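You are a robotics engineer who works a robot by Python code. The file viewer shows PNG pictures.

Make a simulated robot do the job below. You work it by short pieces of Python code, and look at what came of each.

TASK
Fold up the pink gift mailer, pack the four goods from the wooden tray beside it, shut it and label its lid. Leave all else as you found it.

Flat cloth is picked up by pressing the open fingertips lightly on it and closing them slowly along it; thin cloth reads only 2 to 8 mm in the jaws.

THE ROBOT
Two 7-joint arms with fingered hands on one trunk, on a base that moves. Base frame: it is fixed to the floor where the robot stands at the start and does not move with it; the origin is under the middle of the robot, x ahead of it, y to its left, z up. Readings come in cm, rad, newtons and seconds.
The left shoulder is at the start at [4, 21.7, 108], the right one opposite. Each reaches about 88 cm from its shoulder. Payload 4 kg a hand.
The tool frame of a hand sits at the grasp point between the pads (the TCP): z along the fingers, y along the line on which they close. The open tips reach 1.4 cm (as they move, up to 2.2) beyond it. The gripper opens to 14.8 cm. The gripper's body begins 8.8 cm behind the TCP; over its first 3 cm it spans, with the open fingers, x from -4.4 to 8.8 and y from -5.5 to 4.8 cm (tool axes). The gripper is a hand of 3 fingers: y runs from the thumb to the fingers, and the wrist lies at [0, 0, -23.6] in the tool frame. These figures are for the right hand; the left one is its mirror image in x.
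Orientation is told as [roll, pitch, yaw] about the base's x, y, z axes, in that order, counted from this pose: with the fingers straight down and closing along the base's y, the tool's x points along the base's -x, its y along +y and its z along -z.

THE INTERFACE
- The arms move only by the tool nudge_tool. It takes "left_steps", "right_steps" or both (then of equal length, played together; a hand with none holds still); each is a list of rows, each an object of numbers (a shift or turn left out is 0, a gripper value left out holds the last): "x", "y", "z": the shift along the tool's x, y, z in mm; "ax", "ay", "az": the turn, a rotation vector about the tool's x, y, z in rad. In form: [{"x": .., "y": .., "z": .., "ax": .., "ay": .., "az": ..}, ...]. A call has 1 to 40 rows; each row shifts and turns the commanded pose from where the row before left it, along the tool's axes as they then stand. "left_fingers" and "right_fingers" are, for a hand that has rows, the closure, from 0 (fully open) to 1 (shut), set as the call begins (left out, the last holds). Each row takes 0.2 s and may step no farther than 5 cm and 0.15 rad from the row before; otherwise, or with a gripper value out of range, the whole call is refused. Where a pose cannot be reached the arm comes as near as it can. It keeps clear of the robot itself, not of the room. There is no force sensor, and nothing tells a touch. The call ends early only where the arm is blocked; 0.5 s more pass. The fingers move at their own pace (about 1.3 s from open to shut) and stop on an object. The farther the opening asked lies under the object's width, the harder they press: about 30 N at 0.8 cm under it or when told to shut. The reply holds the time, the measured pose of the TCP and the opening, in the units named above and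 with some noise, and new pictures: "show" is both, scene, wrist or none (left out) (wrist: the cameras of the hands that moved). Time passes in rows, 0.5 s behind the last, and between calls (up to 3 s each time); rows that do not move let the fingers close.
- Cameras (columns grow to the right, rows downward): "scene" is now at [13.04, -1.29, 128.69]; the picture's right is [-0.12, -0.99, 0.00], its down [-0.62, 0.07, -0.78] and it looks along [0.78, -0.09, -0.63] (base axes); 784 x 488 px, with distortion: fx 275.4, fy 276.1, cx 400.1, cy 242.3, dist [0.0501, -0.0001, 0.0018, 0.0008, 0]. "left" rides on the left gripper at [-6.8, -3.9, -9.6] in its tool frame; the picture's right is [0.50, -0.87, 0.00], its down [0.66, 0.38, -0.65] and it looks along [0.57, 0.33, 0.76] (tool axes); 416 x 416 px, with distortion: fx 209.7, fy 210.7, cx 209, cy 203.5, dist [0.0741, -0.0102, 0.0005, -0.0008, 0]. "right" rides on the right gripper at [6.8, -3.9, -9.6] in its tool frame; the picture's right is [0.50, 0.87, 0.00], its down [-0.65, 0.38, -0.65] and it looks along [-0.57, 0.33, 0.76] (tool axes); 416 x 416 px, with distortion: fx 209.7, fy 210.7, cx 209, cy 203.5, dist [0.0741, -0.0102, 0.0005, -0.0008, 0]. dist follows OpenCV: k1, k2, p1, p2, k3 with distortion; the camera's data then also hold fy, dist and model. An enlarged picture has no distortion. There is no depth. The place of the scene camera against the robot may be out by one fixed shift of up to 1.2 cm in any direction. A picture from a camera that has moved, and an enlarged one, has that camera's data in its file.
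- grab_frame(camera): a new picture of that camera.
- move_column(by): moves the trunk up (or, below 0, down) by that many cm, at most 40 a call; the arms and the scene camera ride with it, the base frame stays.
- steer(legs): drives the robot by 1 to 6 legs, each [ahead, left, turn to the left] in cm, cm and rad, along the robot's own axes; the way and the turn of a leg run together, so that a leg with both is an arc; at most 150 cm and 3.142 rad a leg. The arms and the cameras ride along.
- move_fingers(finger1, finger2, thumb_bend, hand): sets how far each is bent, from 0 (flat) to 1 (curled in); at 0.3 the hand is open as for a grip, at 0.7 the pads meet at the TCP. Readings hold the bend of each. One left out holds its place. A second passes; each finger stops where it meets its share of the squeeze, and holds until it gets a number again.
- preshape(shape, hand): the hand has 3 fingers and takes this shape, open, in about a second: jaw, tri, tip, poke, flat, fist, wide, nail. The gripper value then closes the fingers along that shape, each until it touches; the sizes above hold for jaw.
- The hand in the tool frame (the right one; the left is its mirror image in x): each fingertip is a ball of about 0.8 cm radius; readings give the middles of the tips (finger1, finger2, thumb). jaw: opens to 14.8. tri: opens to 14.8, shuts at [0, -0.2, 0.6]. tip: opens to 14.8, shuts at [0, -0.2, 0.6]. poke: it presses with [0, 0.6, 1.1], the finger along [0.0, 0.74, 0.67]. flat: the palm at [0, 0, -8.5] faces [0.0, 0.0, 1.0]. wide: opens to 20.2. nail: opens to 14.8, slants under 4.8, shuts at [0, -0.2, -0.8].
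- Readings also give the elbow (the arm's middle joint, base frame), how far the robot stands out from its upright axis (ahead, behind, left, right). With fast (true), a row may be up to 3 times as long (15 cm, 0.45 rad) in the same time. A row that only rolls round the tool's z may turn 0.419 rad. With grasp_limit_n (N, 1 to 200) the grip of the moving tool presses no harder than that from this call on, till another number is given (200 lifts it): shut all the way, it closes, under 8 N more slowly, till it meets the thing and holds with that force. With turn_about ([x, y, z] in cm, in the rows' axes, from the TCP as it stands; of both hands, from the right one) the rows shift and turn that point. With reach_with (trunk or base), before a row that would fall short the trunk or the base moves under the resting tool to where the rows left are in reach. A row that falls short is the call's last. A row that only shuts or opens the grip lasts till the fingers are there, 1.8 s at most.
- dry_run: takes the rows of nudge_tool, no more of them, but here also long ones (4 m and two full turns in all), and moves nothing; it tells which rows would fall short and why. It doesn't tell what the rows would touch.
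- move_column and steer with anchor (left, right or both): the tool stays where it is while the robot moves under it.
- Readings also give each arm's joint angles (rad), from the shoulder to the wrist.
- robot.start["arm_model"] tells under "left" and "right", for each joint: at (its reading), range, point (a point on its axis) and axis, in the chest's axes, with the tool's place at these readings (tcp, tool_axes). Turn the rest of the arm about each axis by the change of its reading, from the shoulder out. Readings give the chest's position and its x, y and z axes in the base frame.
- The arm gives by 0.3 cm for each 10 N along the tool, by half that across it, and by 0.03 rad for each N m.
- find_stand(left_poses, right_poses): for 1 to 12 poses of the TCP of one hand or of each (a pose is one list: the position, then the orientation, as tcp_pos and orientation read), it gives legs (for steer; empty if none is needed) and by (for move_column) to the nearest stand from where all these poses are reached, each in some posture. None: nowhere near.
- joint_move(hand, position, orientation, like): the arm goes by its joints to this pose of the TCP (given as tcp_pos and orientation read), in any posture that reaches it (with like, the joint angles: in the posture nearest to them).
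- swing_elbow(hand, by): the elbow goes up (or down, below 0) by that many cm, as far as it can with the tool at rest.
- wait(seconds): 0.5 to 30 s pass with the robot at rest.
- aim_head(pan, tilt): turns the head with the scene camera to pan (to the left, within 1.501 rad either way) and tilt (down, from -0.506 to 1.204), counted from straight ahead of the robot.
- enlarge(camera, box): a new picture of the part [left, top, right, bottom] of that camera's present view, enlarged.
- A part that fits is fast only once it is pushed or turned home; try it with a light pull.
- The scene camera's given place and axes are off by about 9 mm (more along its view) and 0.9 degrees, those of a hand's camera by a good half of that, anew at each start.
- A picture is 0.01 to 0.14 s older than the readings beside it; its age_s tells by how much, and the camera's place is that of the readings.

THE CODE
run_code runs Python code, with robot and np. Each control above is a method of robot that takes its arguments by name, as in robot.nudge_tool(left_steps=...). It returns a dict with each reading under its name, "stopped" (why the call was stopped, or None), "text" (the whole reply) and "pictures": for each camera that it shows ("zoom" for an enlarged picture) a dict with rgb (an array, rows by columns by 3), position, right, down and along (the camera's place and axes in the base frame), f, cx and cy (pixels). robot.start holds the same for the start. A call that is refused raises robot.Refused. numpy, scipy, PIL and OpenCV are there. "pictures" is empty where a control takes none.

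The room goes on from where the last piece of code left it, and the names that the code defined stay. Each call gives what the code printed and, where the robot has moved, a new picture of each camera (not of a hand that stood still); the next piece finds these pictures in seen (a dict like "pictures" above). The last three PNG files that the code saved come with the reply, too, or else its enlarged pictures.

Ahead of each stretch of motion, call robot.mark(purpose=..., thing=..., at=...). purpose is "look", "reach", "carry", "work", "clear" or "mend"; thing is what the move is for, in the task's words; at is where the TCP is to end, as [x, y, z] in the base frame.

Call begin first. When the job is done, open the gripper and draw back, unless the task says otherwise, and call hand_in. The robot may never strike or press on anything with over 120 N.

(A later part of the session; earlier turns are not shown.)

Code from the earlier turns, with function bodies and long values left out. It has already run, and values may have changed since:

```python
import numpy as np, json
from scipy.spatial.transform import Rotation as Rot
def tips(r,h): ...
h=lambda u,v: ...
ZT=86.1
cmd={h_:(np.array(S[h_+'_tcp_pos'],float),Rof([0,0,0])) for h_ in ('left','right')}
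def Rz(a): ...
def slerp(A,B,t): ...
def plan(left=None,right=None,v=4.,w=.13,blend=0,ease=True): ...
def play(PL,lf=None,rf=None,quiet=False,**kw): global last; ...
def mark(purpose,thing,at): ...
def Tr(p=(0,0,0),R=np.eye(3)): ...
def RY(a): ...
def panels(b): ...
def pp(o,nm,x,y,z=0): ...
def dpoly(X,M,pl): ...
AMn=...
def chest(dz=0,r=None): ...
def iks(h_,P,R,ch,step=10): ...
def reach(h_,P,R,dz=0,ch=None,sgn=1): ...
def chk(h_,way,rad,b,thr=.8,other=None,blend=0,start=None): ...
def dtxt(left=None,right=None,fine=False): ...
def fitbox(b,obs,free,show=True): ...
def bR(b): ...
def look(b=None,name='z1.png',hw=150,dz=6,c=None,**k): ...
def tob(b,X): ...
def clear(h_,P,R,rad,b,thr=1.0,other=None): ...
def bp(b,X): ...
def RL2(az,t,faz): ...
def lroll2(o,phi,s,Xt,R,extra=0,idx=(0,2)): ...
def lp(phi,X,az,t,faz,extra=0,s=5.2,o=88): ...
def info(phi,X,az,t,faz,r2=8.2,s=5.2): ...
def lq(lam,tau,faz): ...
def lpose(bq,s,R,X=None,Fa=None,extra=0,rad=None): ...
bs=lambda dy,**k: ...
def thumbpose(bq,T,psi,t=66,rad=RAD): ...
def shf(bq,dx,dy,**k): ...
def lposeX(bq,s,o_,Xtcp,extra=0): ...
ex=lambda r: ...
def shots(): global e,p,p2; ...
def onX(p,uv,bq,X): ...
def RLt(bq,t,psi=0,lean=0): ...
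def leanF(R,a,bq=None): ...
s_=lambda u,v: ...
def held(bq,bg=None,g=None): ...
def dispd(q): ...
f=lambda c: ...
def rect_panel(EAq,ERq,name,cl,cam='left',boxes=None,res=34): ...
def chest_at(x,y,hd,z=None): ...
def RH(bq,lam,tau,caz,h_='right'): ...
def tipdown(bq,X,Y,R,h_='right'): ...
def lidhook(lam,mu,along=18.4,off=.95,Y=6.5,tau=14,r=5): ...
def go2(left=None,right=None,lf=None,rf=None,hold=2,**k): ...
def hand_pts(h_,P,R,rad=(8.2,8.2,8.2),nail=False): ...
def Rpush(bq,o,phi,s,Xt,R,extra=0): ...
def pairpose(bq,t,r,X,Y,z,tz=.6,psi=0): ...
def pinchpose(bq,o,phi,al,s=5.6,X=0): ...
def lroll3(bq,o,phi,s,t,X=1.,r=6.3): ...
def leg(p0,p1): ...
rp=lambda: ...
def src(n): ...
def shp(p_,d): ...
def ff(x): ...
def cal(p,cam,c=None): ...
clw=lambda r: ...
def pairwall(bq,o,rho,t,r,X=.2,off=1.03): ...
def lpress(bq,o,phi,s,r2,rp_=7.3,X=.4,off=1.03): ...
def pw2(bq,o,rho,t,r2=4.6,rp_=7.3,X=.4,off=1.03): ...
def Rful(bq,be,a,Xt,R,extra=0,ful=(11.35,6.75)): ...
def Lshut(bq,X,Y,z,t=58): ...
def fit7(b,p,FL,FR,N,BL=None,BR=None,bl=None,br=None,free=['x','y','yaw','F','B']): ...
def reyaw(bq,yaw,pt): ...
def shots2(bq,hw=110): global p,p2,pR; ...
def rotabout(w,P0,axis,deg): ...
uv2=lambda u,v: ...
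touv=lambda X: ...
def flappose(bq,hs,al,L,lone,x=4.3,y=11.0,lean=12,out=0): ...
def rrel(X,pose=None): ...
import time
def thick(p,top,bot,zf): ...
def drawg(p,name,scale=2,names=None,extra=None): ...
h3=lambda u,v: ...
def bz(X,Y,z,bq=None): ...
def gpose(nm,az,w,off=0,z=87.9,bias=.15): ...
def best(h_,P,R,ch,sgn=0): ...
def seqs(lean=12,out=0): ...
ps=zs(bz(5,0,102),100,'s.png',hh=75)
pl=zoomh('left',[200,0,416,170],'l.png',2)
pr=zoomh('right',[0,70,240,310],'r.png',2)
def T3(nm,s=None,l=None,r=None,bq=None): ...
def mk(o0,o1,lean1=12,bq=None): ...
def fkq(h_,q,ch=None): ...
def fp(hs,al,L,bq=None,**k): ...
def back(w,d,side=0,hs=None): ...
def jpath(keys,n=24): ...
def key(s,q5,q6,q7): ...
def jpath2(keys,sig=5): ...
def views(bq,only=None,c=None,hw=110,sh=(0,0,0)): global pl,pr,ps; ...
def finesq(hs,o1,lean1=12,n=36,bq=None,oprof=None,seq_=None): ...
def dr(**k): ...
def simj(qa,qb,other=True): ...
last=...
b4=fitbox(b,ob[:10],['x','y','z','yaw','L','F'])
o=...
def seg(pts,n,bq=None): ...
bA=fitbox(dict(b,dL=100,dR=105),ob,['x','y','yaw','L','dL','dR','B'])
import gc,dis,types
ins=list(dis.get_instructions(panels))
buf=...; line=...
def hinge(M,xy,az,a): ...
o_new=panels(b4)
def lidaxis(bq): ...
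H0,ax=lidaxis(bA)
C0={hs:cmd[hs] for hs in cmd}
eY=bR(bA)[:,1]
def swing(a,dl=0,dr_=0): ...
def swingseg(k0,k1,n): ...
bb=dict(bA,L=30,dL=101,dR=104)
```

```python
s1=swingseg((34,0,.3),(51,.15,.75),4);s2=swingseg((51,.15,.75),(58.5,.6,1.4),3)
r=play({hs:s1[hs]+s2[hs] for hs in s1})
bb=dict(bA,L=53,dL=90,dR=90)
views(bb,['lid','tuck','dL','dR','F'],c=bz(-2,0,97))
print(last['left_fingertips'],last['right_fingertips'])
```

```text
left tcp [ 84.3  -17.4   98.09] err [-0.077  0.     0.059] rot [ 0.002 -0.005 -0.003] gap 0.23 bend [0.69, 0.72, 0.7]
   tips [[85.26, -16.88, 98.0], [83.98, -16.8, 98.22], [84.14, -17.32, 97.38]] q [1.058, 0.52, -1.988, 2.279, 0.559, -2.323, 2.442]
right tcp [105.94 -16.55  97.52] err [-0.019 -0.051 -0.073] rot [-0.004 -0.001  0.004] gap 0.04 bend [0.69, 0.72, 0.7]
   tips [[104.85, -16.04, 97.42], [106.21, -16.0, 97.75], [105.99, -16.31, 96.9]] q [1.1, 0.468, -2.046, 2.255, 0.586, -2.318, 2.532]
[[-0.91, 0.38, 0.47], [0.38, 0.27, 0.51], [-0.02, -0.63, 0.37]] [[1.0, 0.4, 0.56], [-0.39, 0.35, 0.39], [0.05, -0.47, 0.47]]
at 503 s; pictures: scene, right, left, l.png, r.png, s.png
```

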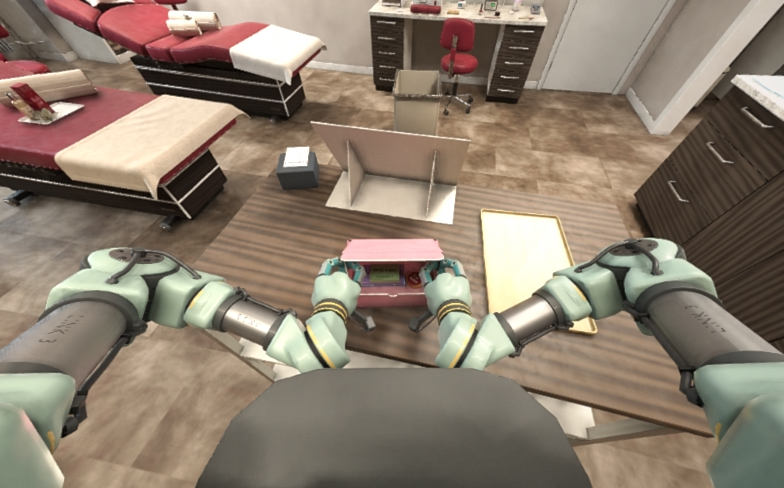

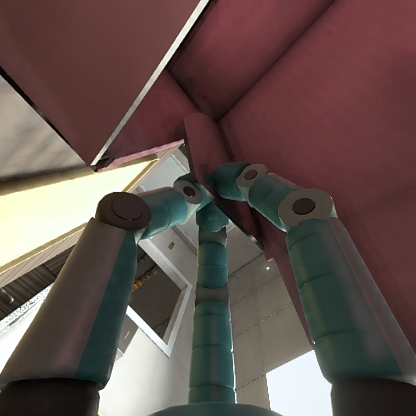

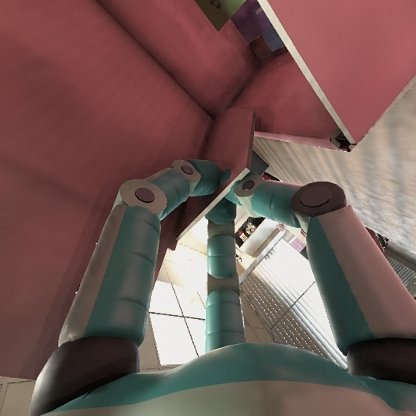

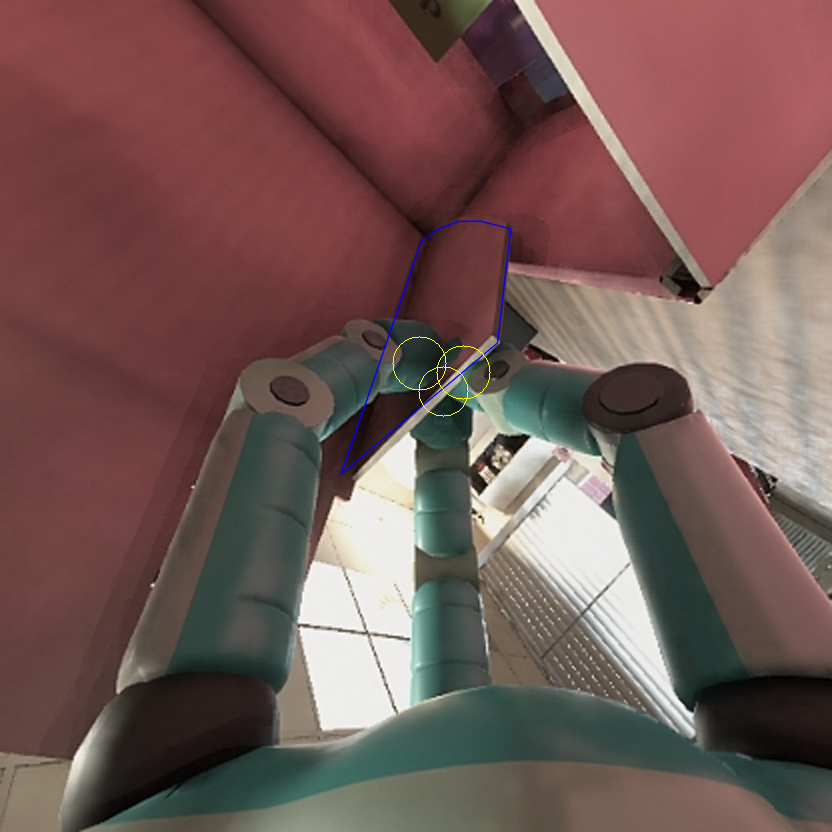

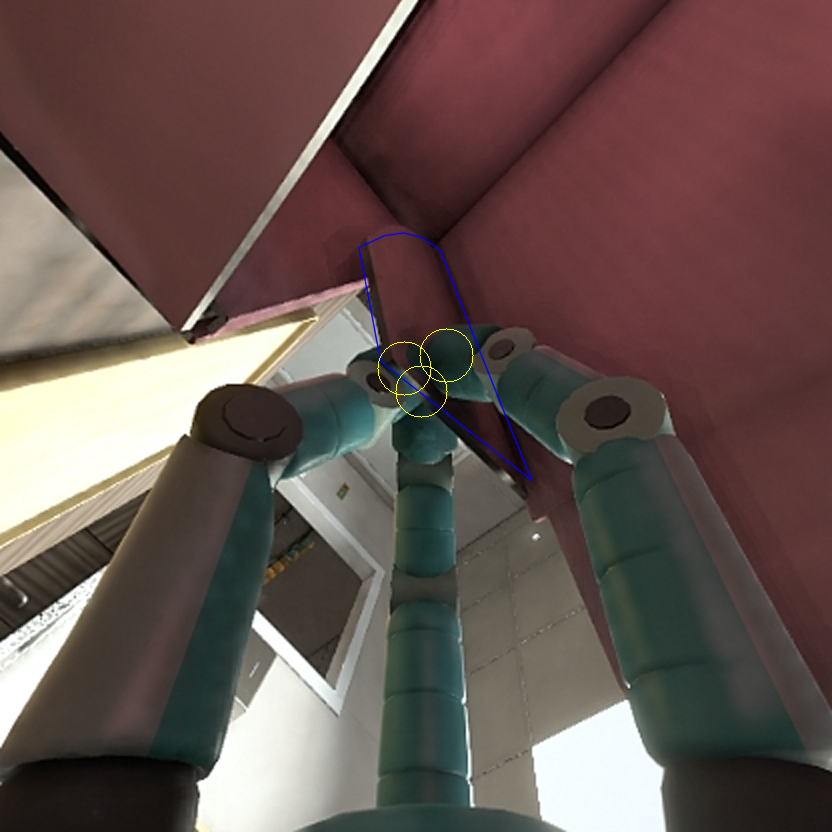

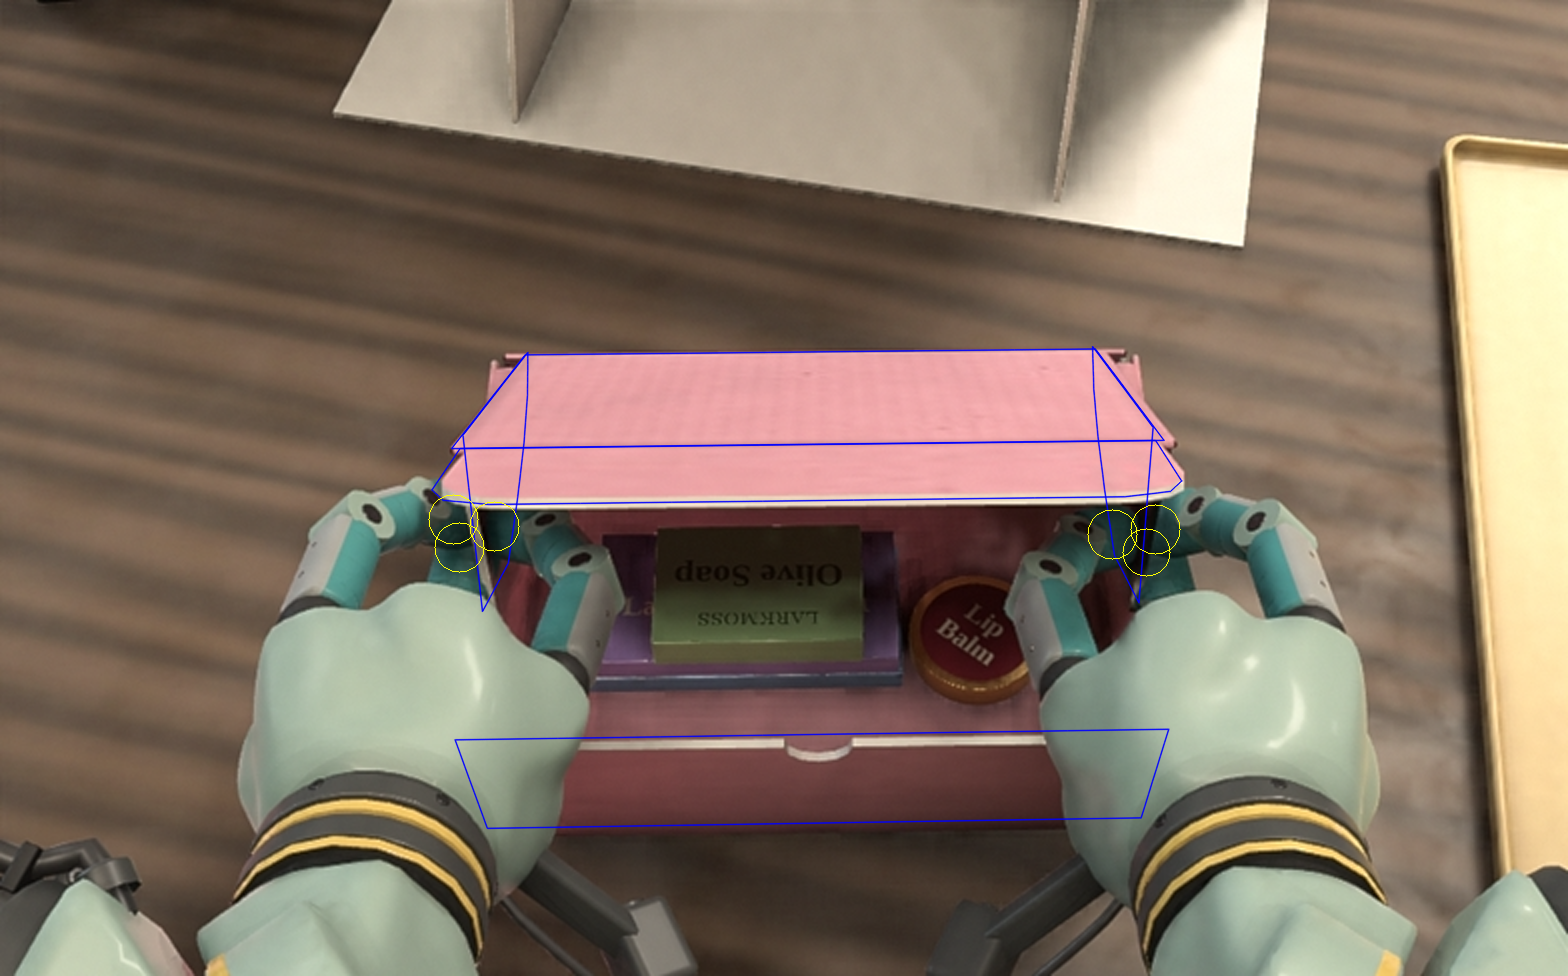

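```python
ob=[(ps,'F',7.1,0,h(818,741),0),(ps,'B',7.3,11.4,h(505,356),0),(ps,'B',7.3,-11.4,h(1124,352),0),(ps,'lid',14.88,10.55,h(451,452),0),(ps,'lid',14.88,-10.55,h(1176,444),0),(ps,'tuck',6.45,0,h(812,502),0),
    (pl,'F',7.1,-11.4,h(706,290),0),(pr,'F',7.1,11.4,h(188,332),0),(pl,'dL',6.15,-12.1,h(496,340),0),(pl,'dL',6.15,-6.6,h(508,226),0),(pl,'lid',14.88,10.55,h(345,498),0),(pr,'dR',6.15,6.6,h(364,243),0),(pr,'lid',14.88,-10.55,h(540,520),0)]
bB=fitbox(dict(bA,L=53,dL=90,dR=90),ob,['x','y','yaw','L','dL','dR','B','F'])
b=BOX=bB
Y0=-3.0
def pushpose(bq,L,T,a,lam,tau=-12,caz=75,gap=0):
    bb=dict(bq,L=L,T=T);P=pp(panels(bb),'tuck',a,Y0,-(1.65+gap))
    return (P,RH(bq,lam,tau,caz,'left')),bb
w,bb=pushpose(b,b['L'],0,5.2,-12);print(tob(b,w[0]),(bR(b).T@-w[1][:,2]).round(2),(bR(b).T@w[1]@[-6.8,-3.9,0]).round(1))
ch=chest()
for caz in (0,30,60,90,120,150,180):
    print(caz,[[(x[0],*np.round(x[1][4:],1).tolist()) for x in iks('left',*pushpose(b,*k,caz=caz)[0],ch,20)[1] if x[1][5]<0 and x[0]==80] for k in [(53,0,5.2,-12),(56,55,4.6,22),(60,103,4,52),(67,102,4,55)]])
```

```text
{'x': 95.19, 'y': -13.7, 'yaw': 92.67, 'L': 55.36, 'dL': 92.14, 'dR': 95.17, 'B': 85.54, 'F': 90.41} res [-1.6 -2.8  0.5 -1.9 -0.4 -1.4  1.4 -1.8 -4.3  0.2 -1.2  1.3  1.6 -6.7 -2.4 -6.5  0.2  1.   0.6 -1.9 -5.8  4.2 -1.8 -1.8 -2.3 -0.9]
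[-6.3  -3.   21.22] [0.2  0.21 0.96] [ 1.6  7.4 -2. ]
0 [[(80, 2.3, -1.9, -2.2)], [(80, 1.5, -1.9, -1.7)], [(80, 0.8, -2.2, -1.6)], [(80, 0.7, -2.2, -1.5)]]
30 [[(80, 2.3, -1.9, -1.7)], [(80, 1.5, -1.9, -1.2)], [(80, 0.8, -2.2, -1.0)], [(80, 0.7, -2.2, -1.0)]]
60 [[(80, 2.3, -1.9, -1.2)], [(80, 1.5, -1.9, -0.7)], [(80, 0.8, -2.2, -0.5)], [(80, 0.7, -2.2, -0.5)]]
90 [[(80, 2.3, -1.9, -0.6)], [(80, 1.5, -1.9, -0.2)], [(80, 0.8, -2.2, 0.0)], [(80, 0.7, -2.2, 0.0)]]
120 [[(80, 2.3, -1.9, -0.1)], [(80, 1.5, -1.9, 0.3)], [(80, 0.8, -2.2, 0.5)], [(80, 0.7, -2.2, 0.6)]]
150 [[(80, 2.3, -1.9, 0.4)], [(80, 1.5, -1.9, 0.9)], [(80, 0.8, -2.2, 1.1)], [(80, 0.7, -2.2, 1.1)]]
180 [[(80, 2.3, -1.9, 0.9)], [(80, 1.5, -1.9, 1.4)], [(80, 0.8, -2.2, 1.6)], [(80, 0.7, -2.2, 1.6)]]
at 503 s; pictures: none, as the robot has not moved
```

```python
def pushpose(bq,L,T,a,lam,tau=-12,caz=180,gap=0):
    bb=dict(bq,L=L,T=T);P=pp(panels(bb),'tuck',a,Y0,-(1.65+gap))
    return (P,RH(bq,lam,tau,caz,'left')),bb
def exitway(hs,bq):
    sg=1 if hs=='left' else -1;w=cmd[hs];eY=bR(bq)[:,1]
    w1=(w[0]-w[1][:,2]*3.6+[0,0,.4],w[1]);w2=(w1[0]+eY*sg*7.5+[0,0,1.2]-w[1][:,2]*1,w[1]);return [w1,w2]
wP,_=pushpose(b,b['L'],0,5.2,-12,gap=2.0)
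wl=exitway('left',b);wl+=[(bp(b,(-9,18.5,23)),slerp(cmd['left'][1],wP[1],.4)),(bp(b,(-7,8,26)),slerp(cmd['left'][1],wP[1],.8)),wP]
print([tob(b,w[0]).round(1).tolist() for w in wl])
print(chk('left',wl[:2],(1.9,)*3,b,1.5,other=(*cmd['right'],(.6,)*3),blend=1.2))
print(chk('left',wl[2:],(1.9,)*3,b,3,other=(*cmd['right'],(.6,)*3),blend=3,start=wl[1]))
def backpose(bq,gap=0,z=5.9,lam=3,tau=6,r=3.3):
    R=RH(bq,lam,tau,180,'right');Xw=pp(panels(bq),'B',z,0,-.15);Xw=tob(bq,Xw)[0]
    P=bp(bq,(Xw+r/2+1.35+gap,Y0,z+.6));return P,R
wB=backpose(b);print(tob(b,wB[0]),clear('right',*wB,(3.3,)*3,b,2.5,other=(*pushpose(b,b['L'],0,5.2,-12)[0],(.6,)*3)),reach('right',*wB,sgn=-1))
push=[pushpose(b,*k)[0] for k in [(55,0,5.2,-12),(57,30,4.9,6),(58,55,4.6,22),(60,80,4.3,38),(62,103,4,52),(69,102,4,55)]]
print(dtxt(left=wl+push,fine=True))
```

```text
[[-6.5, 11.0, 13.7], [-7.4, 18.4, 15.3], [-9.0, 18.5, 23.0], [-7.0, 8.0, 26.0], [-5.0, -3.0, 22.8]]
{'dL': ('f2t', 0.22, 0, [84.4, -18.2, 98.5])}
{'tuck': ('f2t', 1.44, 32, [98.4, -18.6, 109.0])}
[11.29 -3.    6.5 ] {'B': ('f2m', 0.07), 'lid': ('f2m', 0.07), 'dR': ('f2p', 1.87)} d=61 sw [-20, 140] best 90 mg 0.51 q [1.33, 0.11, -1.64, 0.9, 1.9, -1.46, 0.17]
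left hand would fall short: row 3, 4, 5, 6, 7, 8, 9, 10, 19, 20, 21 (row 3: joint 4 at its end (1 is at the shoulder); short by 2.1 cm and 0.087 rad; another posture of the arm reaches the last pose; with reach_with the robot look
at 503 s; pictures: scene
```

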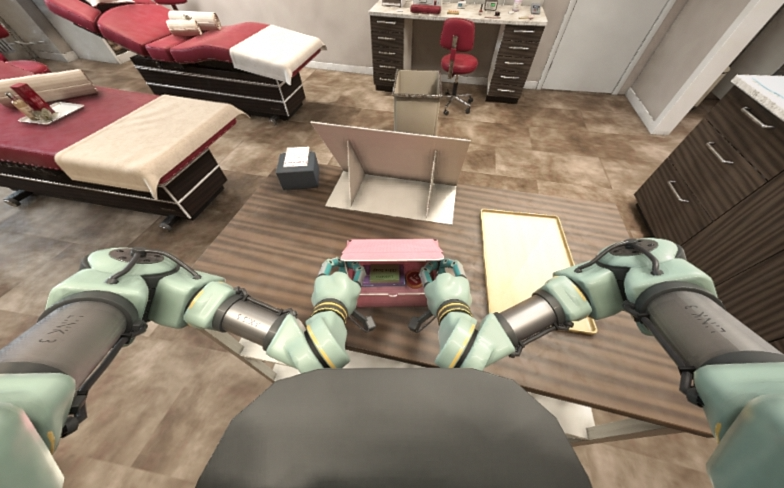

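```python
from scipy.optimize import least_squares,minimize
def shoulder(hs):
    c,A_=chest();return c+A_@AMn[hs][0][1]
def optway(hs,start,init,end,bq,rad,names,thr=1.4,dmin=31.5,other=None,nseg=7,it=25):
    n_,X0,r_=hand_pts(hs,np.zeros(3),np.eye(3),rad);pn=panels(bq);Sh=shoulder(hs)
    if other: _,X2,r2=hand_pts('left' if hs=='right' else 'right',*other)
    def mkw(x): return [(w[0]+x[6*i:6*i+3],Rot.from_rotvec(x[6*i+3:6*i+6]*.05).as_matrix()@w[1]) for i,w in enumerate(init)]
    def f(x):
        W=[start]+mkw(x)+[end];Ps=[];Rs=[];res=[]
        for a,c in zip(W[:-1],W[1:]):
            rv=Rot.from_matrix(c[1]@a[1].T).as_rotvec();t=np.linspace(0,1,nseg+1)[1:]
            Ps.append(a[0]+np.outer(t,c[0]-a[0]));Rs.append(Rot.from_rotvec(np.outer(t,rv)).as_matrix()@a[1]);res+=[(c[0]-a[0])*.05,rv*1.2]
        Ps=np.concatenate(Ps);Rs=np.concatenate(Rs);X=(np.einsum('nij,kj->nki',Rs,X0)+Ps[:,None]);Xf=X.reshape(-1,3)
        d=np.min([dpoly(Xf,*pn[k]) for k in names],0).reshape(X.shape[:2])-r_;d=np.minimum(d,X[:,:,2]-ZT-r_)
        res.append(np.maximum(0,thr-d.min(1))*3)
        if other: res.append(np.maximum(0,3-(np.linalg.norm(X[:,::3,None]-X2[None,None,::3],axis=3)-r2[::3]-r_[::3,None]).min((1,2)))*2)
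        Wr=Ps-Rs[:,:,2]*23.6;res.append(np.maximum(0,dmin-np.linalg.norm(Wr-Sh,axis=1))*2)
        return np.concatenate(res)
    s=least_squares(f,np.zeros(6*len(init)),max_nfev=it,diff_step=None);print('cost',round(s.cost,2));return mkw(s.x)
print([round(np.linalg.norm(cmd[k][0]-cmd[k][1][:,2]*23.6-shoulder(k)),1) for k in cmd],[round(iks(k,*cmd[k],chest())[0],1) for k in cmd])
w1=exitway('left',b)[0]
Rzq=lambda a,R:Rz(a)@R
init=[(bp(b,(-7,18.5,14)),Rzq(18,cmd['left'][1])),(bp(b,(-5,19,20)),Rzq(10,slerp(cmd['left'][1],wP[1],.35))),(bp(b,(-4,11,25)),slerp(cmd['left'][1],wP[1],.7))]
t0=time.time();mid=optway('left',w1,init,wP,b,(1.9,)*3,['lid','tuck','dL','F','sL'],other=(*cmd['right'],(.6,)*3));print(time.time()-t0)
wl=[w1]+mid+[wP]
print([(tob(b,w[0]).round(1).tolist(),(bR(b).T@-w[1][:,2]).round(2).tolist(),round(iks('left',*w,chest(),300)[0],1)) for w in wl])
print(chk('left',wl[1:],(1.9,)*3,b,2,other=(*cmd['right'],(.6,)*3),blend=1.5,start=w1));print(dtxt(left=wl+push,fine=True))
```

```text
[np.float64(33.7), np.float64(34.3)] [np.float64(33.7), np.float64(34.3)]
cost 1.76
2.3533740043640137
[([-6.5, 11.0, 13.7], [-0.91, -0.01, 0.41], np.float64(30.3)), ([-9.0, 14.4, 9.8], [-0.9, -0.42, 0.14], np.float64(39.9)), ([-0.8, 19.4, 14.6], [-0.74, -0.13, 0.66], np.float64(31.9)), ([-3.2, 9.7, 22.0], [-0.29, 0.18, 0.94], np.float64(36.5)), ([-5.0, -3.0, 22.8], [0.2, 0.21, 0.96], np.float64(49.6))]
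{'dL': ('f0t', 1.37, 2, [83.4, -21.6, 98.5]), 'lid': ('f0p', 1.3, 17, [76.9, -16.9, 99.9]), 'tuck': ('f2t', 1.44, 45, [98.4, -18.6, 109.0])}
every row is in reach
at 503 s; pictures: scene
```

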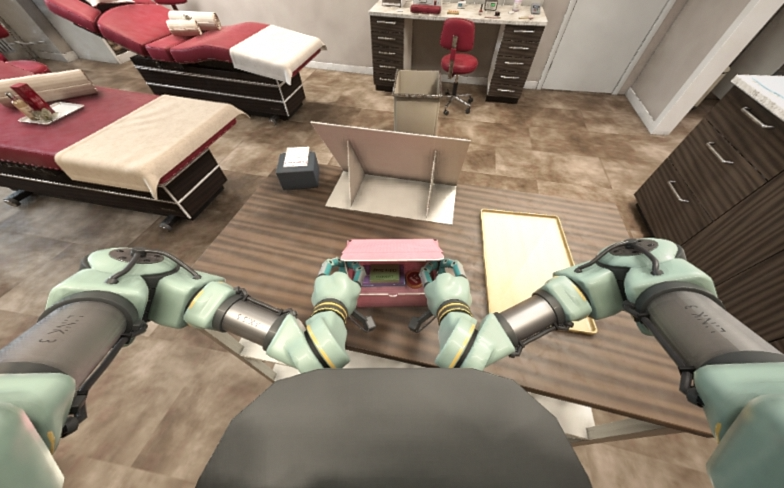

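```python
init=[(bp(b,(-6,18,14)),Rzq(14,cmd['left'][1])),(bp(b,(-2,19,18)),Rzq(8,slerp(cmd['left'][1],wP[1],.35))),(bp(b,(-3.5,10,23.5)),slerp(cmd['left'][1],wP[1],.7))]
mid=optway('left',w1,init,wP,b,(1.9,)*3,['lid','tuck','dL','F','sL'],thr=1.6,dmin=29.6,other=(*cmd['right'],(.6,)*3))
wl=[w1]+mid+[wP]
print([(tob(b,w[0]).round(1).tolist(),(bR(b).T@-w[1][:,2]).round(2).tolist(),float(round(iks('left',*w,chest(),300)[0],1))) for w in wl])
print(chk('left',wl,(1.9,)*3,b,2,other=(*cmd['right'],(.6,)*3),blend=1.5));print(dtxt(left=wl+push,fine=True),len(plan(left=wl,v=3.5,blend=1.5)['left']))
```

```text
cost 1.31
[([-6.5, 11.0, 13.7], [-0.91, -0.01, 0.41], 30.3), ([-8.6, 15.6, 12.6], [-0.88, -0.22, 0.41], 30.4), ([-0.2, 19.1, 14.4], [-0.72, -0.01, 0.69], 32.3), ([-2.1, 9.2, 22.3], [-0.27, 0.21, 0.94], 38.2), ([-5.0, -3.0, 22.8], [0.2, 0.21, 0.96], 49.6)]
{'oL': ('f2m', 1.95, 0, [84.4, -18.3, 98.5]), 'lid': ('f0p', 1.74, 15, [76.8, -16.3, 100.2]), 'dL': ('f2t', 0.22, 0, [84.4, -18.3, 98.5]), 'tuck': ('f2t', 1.44, 42, [98.4, -18.6, 109.0])}
every row is in reach 17
at 503 s; pictures: scene
```

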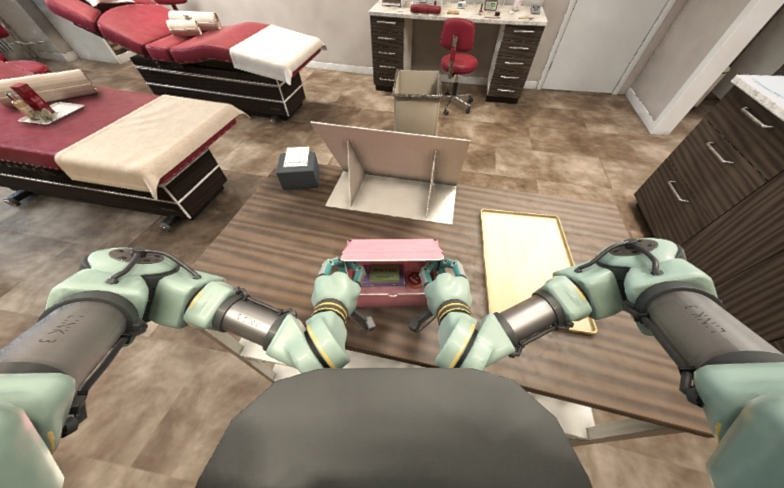

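```python
mark('clear','mailer side flaps',wl[1][0])
r=play({'left':[cmd['left']]},lf=clw(1.9))
views(b,['lid','tuck','dL','dR','F'],c=bz(-2,0,97))
```

```text
left tcp [ 84.24 -17.42  97.92] err [-0.137 -0.02  -0.111] rot [-0.    -0.002  0.002] gap 2.14 bend [0.64, 0.64, 0.64]
   tips [[86.0, -16.67, 98.07], [82.88, -16.35, 98.95], [83.67, -17.66, 96.1]] q [1.058, 0.52, -1.986, 2.278, 0.56, -2.321, 2.443]
at 505 s; pictures: scene, left, l.png, r.png, s.png
```

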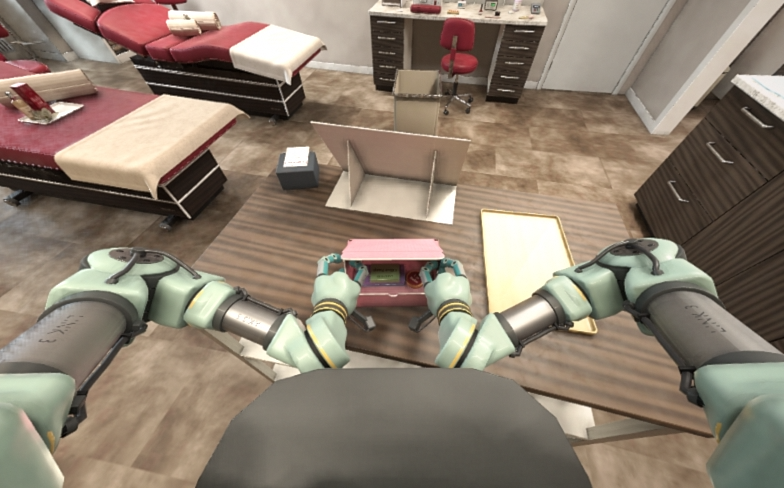

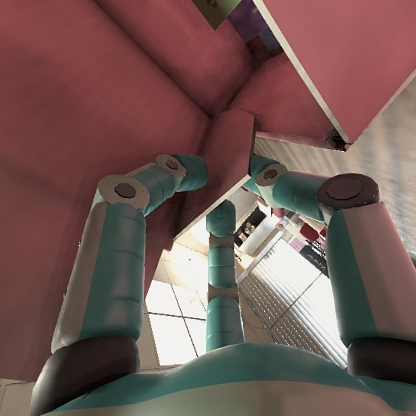

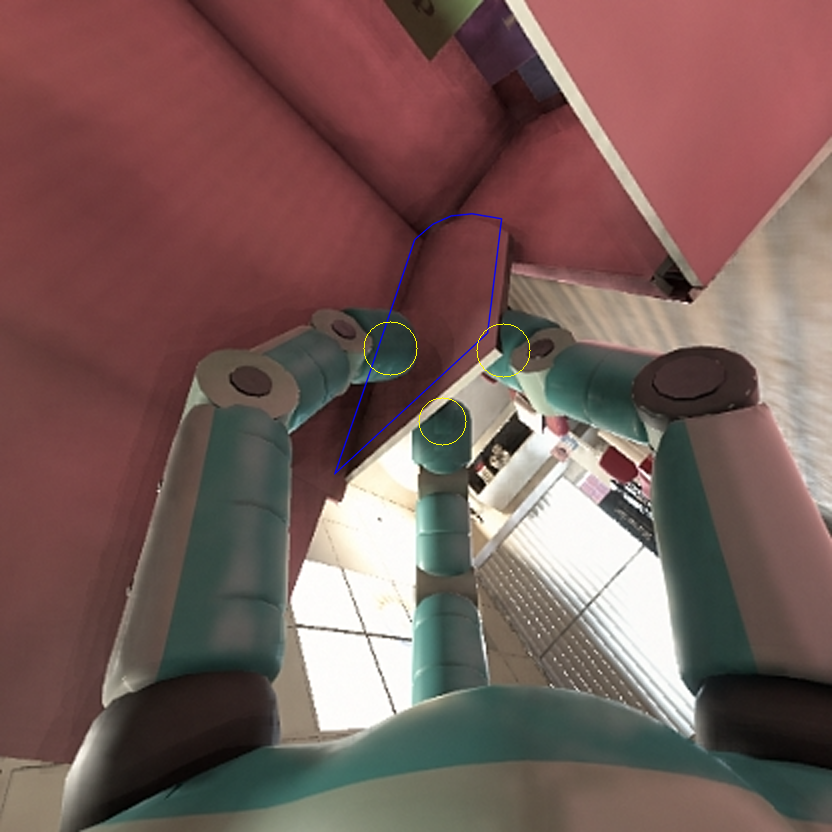

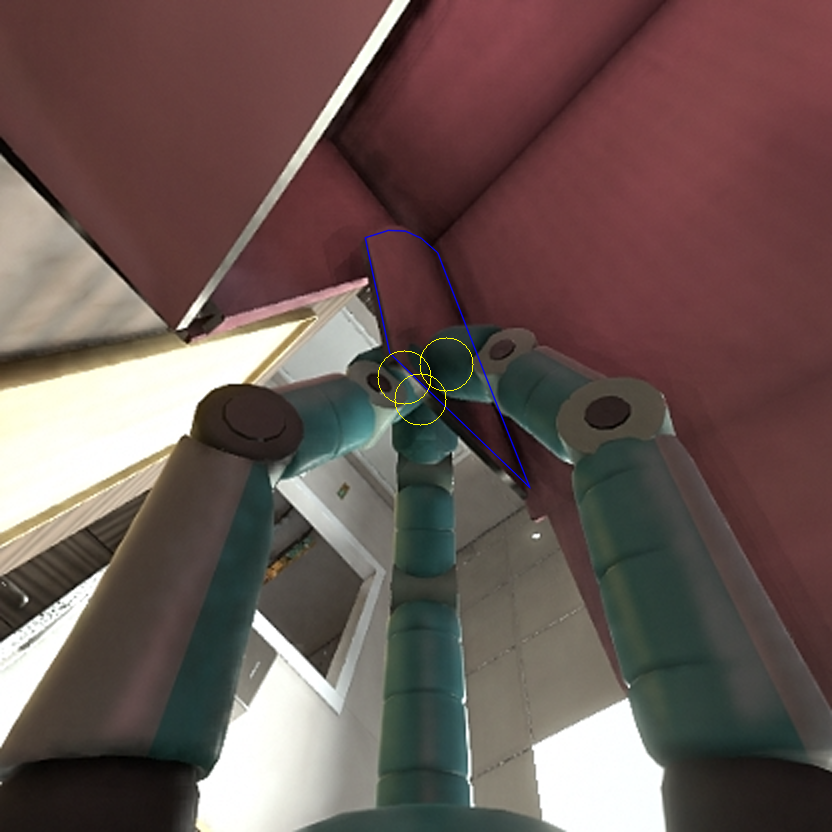

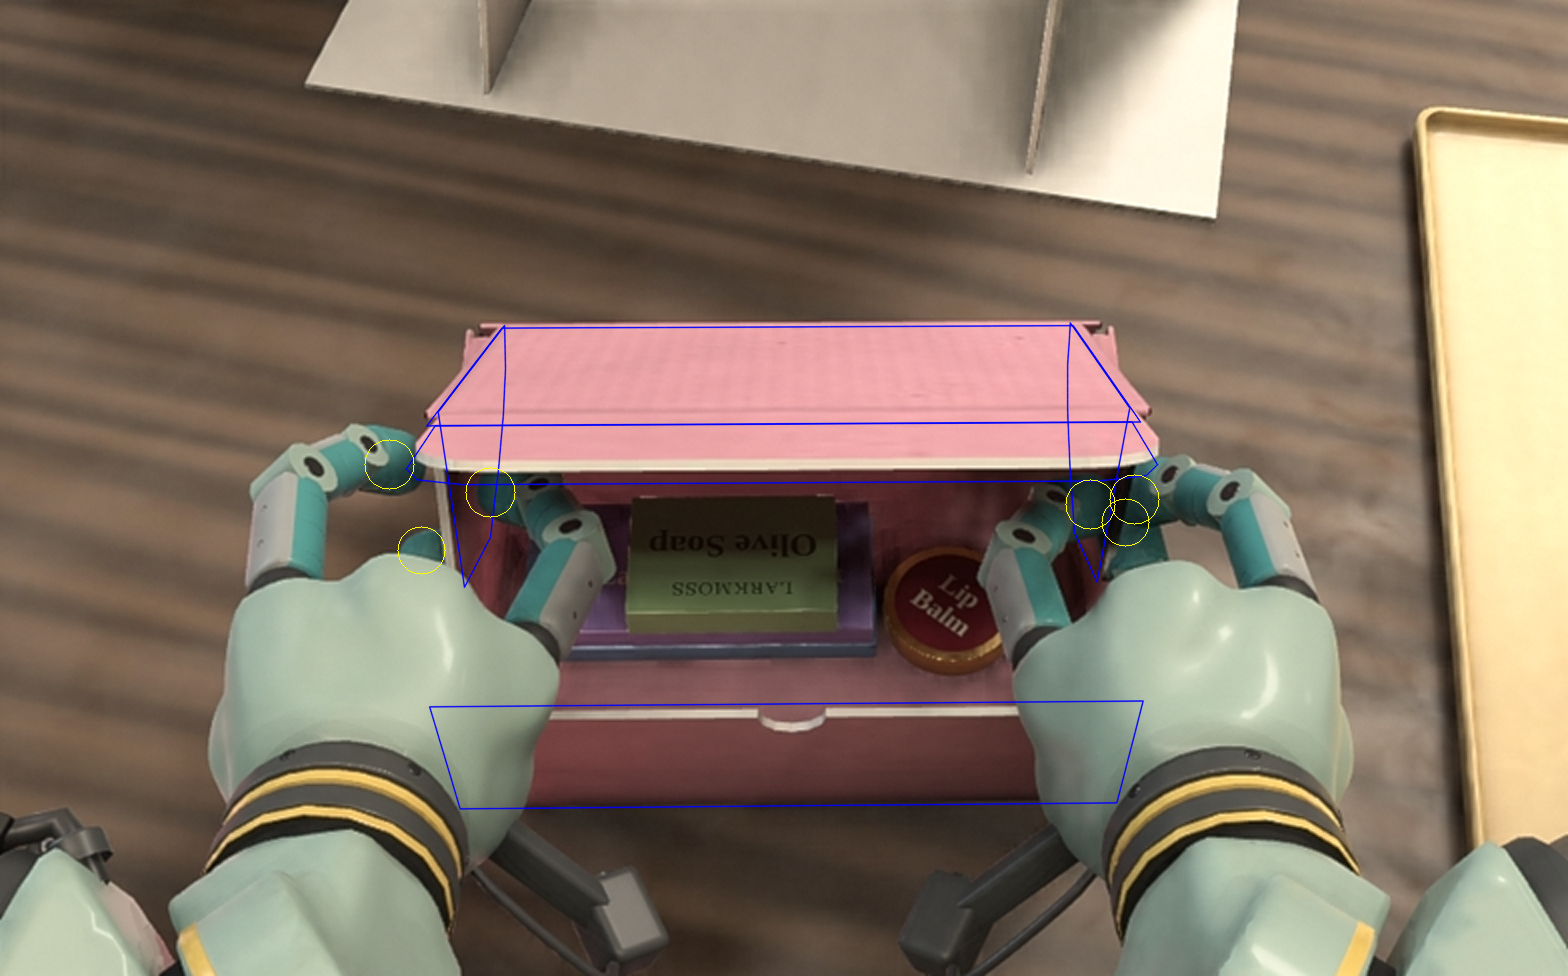

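```python
wP,_=pushpose(b,54,0,5.2,-12,gap=1.6)
wl=[(w1[0]+bR(b)[:,1]*.45,w1[1])]+mid+[wP]
PL=plan(left=wl,v=3.5,blend=1.5)['left'];k=next(i for i,w in enumerate(PL) if tob(b,w[0])[1]>16.5)+1
r=play({'left':PL[:k]})
mark('reach','mailer tuck flap',wP[0])
p=look(b,'s.png',110,c=bz(-2,0,97),only=['lid','tuck','dL','dR','F'],extra=tips(last,'left'))
```

```text
left tcp [ 78.19 -19.57  99.59] err [-0.18  -0.013  0.062] rot [ 0.003 -0.002  0.   ] gap 2.13 bend [0.64, 0.64, 0.64]
   tips [[79.89, -18.68, 99.45], [76.83, -18.46, 100.57], [77.49, -20.15, 97.9]] q [0.859, 0.689, -1.613, 2.429, 0.738, -2.398, 2.155]
at 507 s; pictures: scene, left, s.png
```

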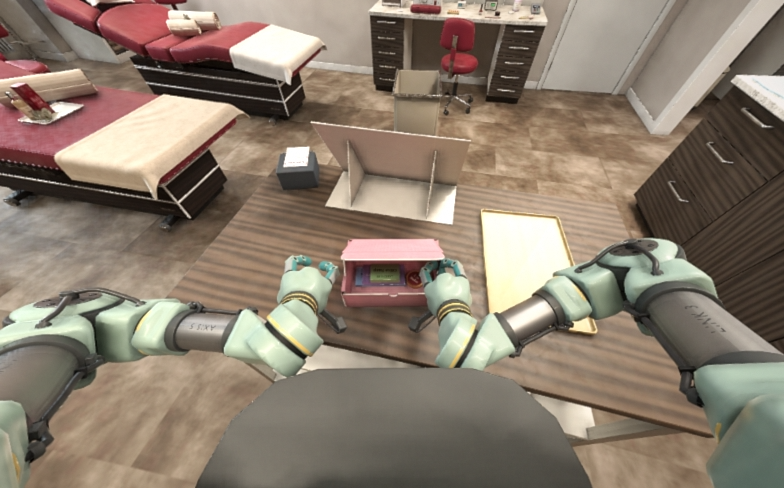

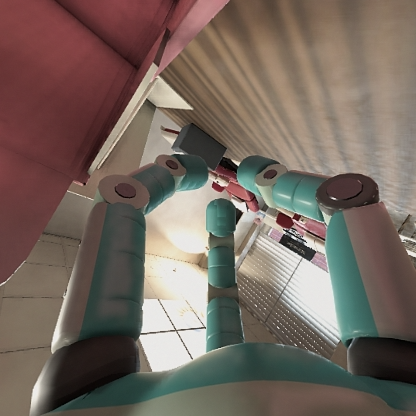

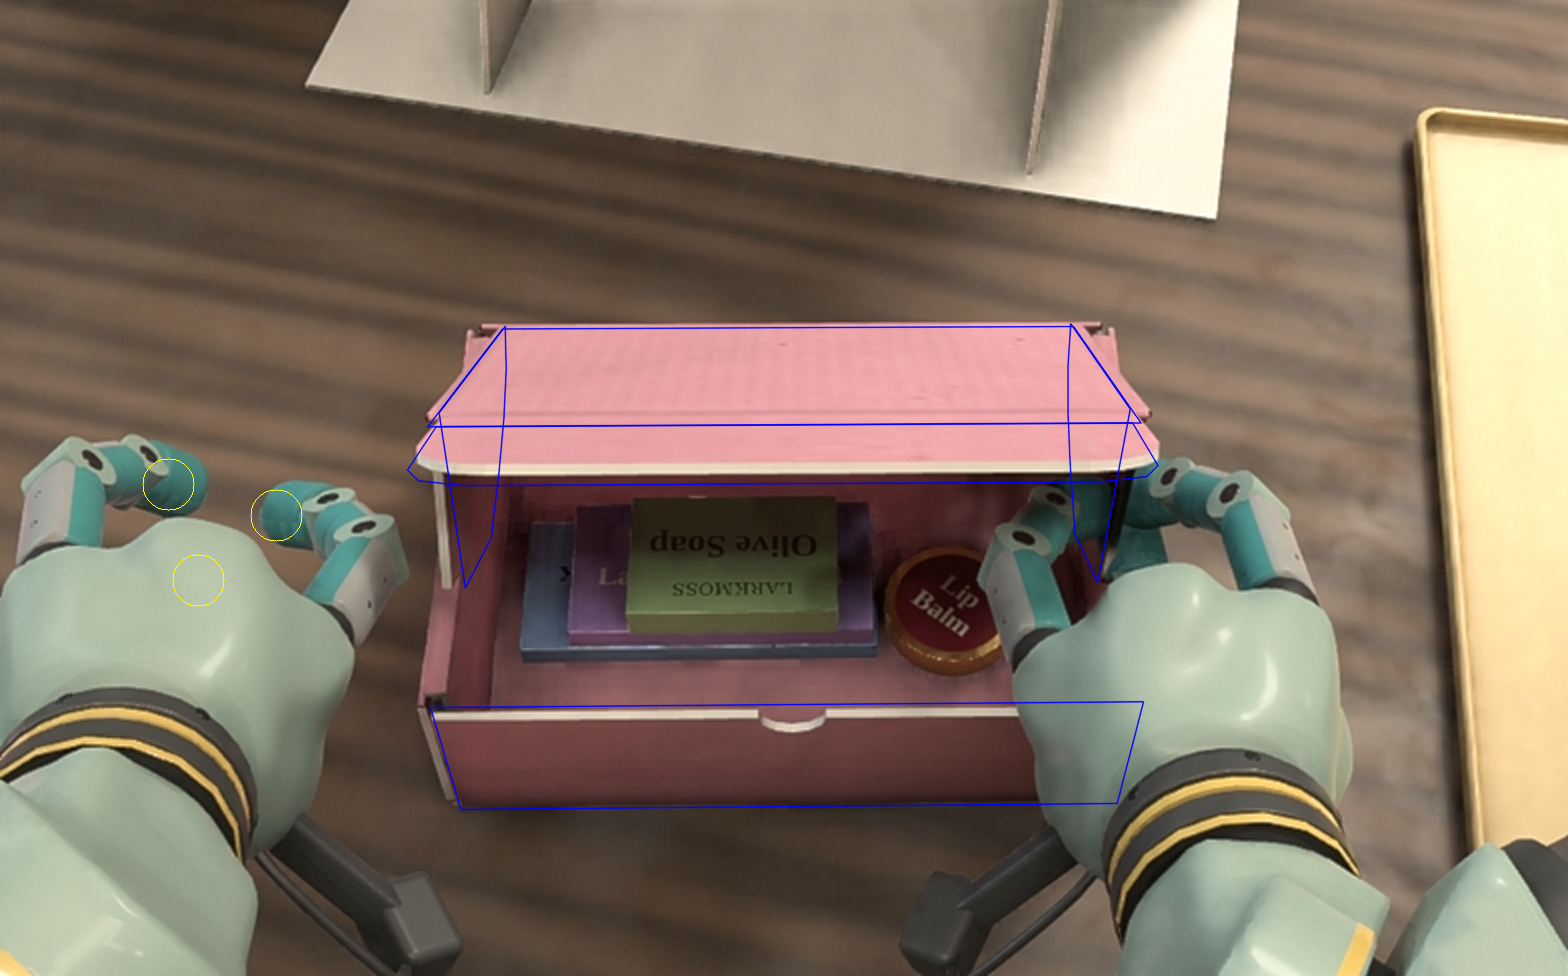

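```python
r=play({'left':PL[k:]},lf=1.0)
views(b,['lid','tuck','F'],c=bz(-2,0,97));print(last['left_fingertips'])
```

```text
left tcp [ 98.23 -18.47 108.93] err [-0.187  0.003 -0.05 ] rot [0.002 0.    0.002] gap 0.02 bend [0.71, 0.71, 0.7]
   tips [[98.89, -18.81, 108.59], [98.49, -18.07, 108.37], [97.87, -18.83, 108.44]] q [1.564, 0.284, -1.557, 1.621, 2.33, -1.709, 0.827]
[[-0.53, 0.32, 0.53], [0.34, 0.4, 0.52], [0.04, -0.54, 0.46]]
at 510 s; pictures: scene, left, l.png, r.png, s.png
```

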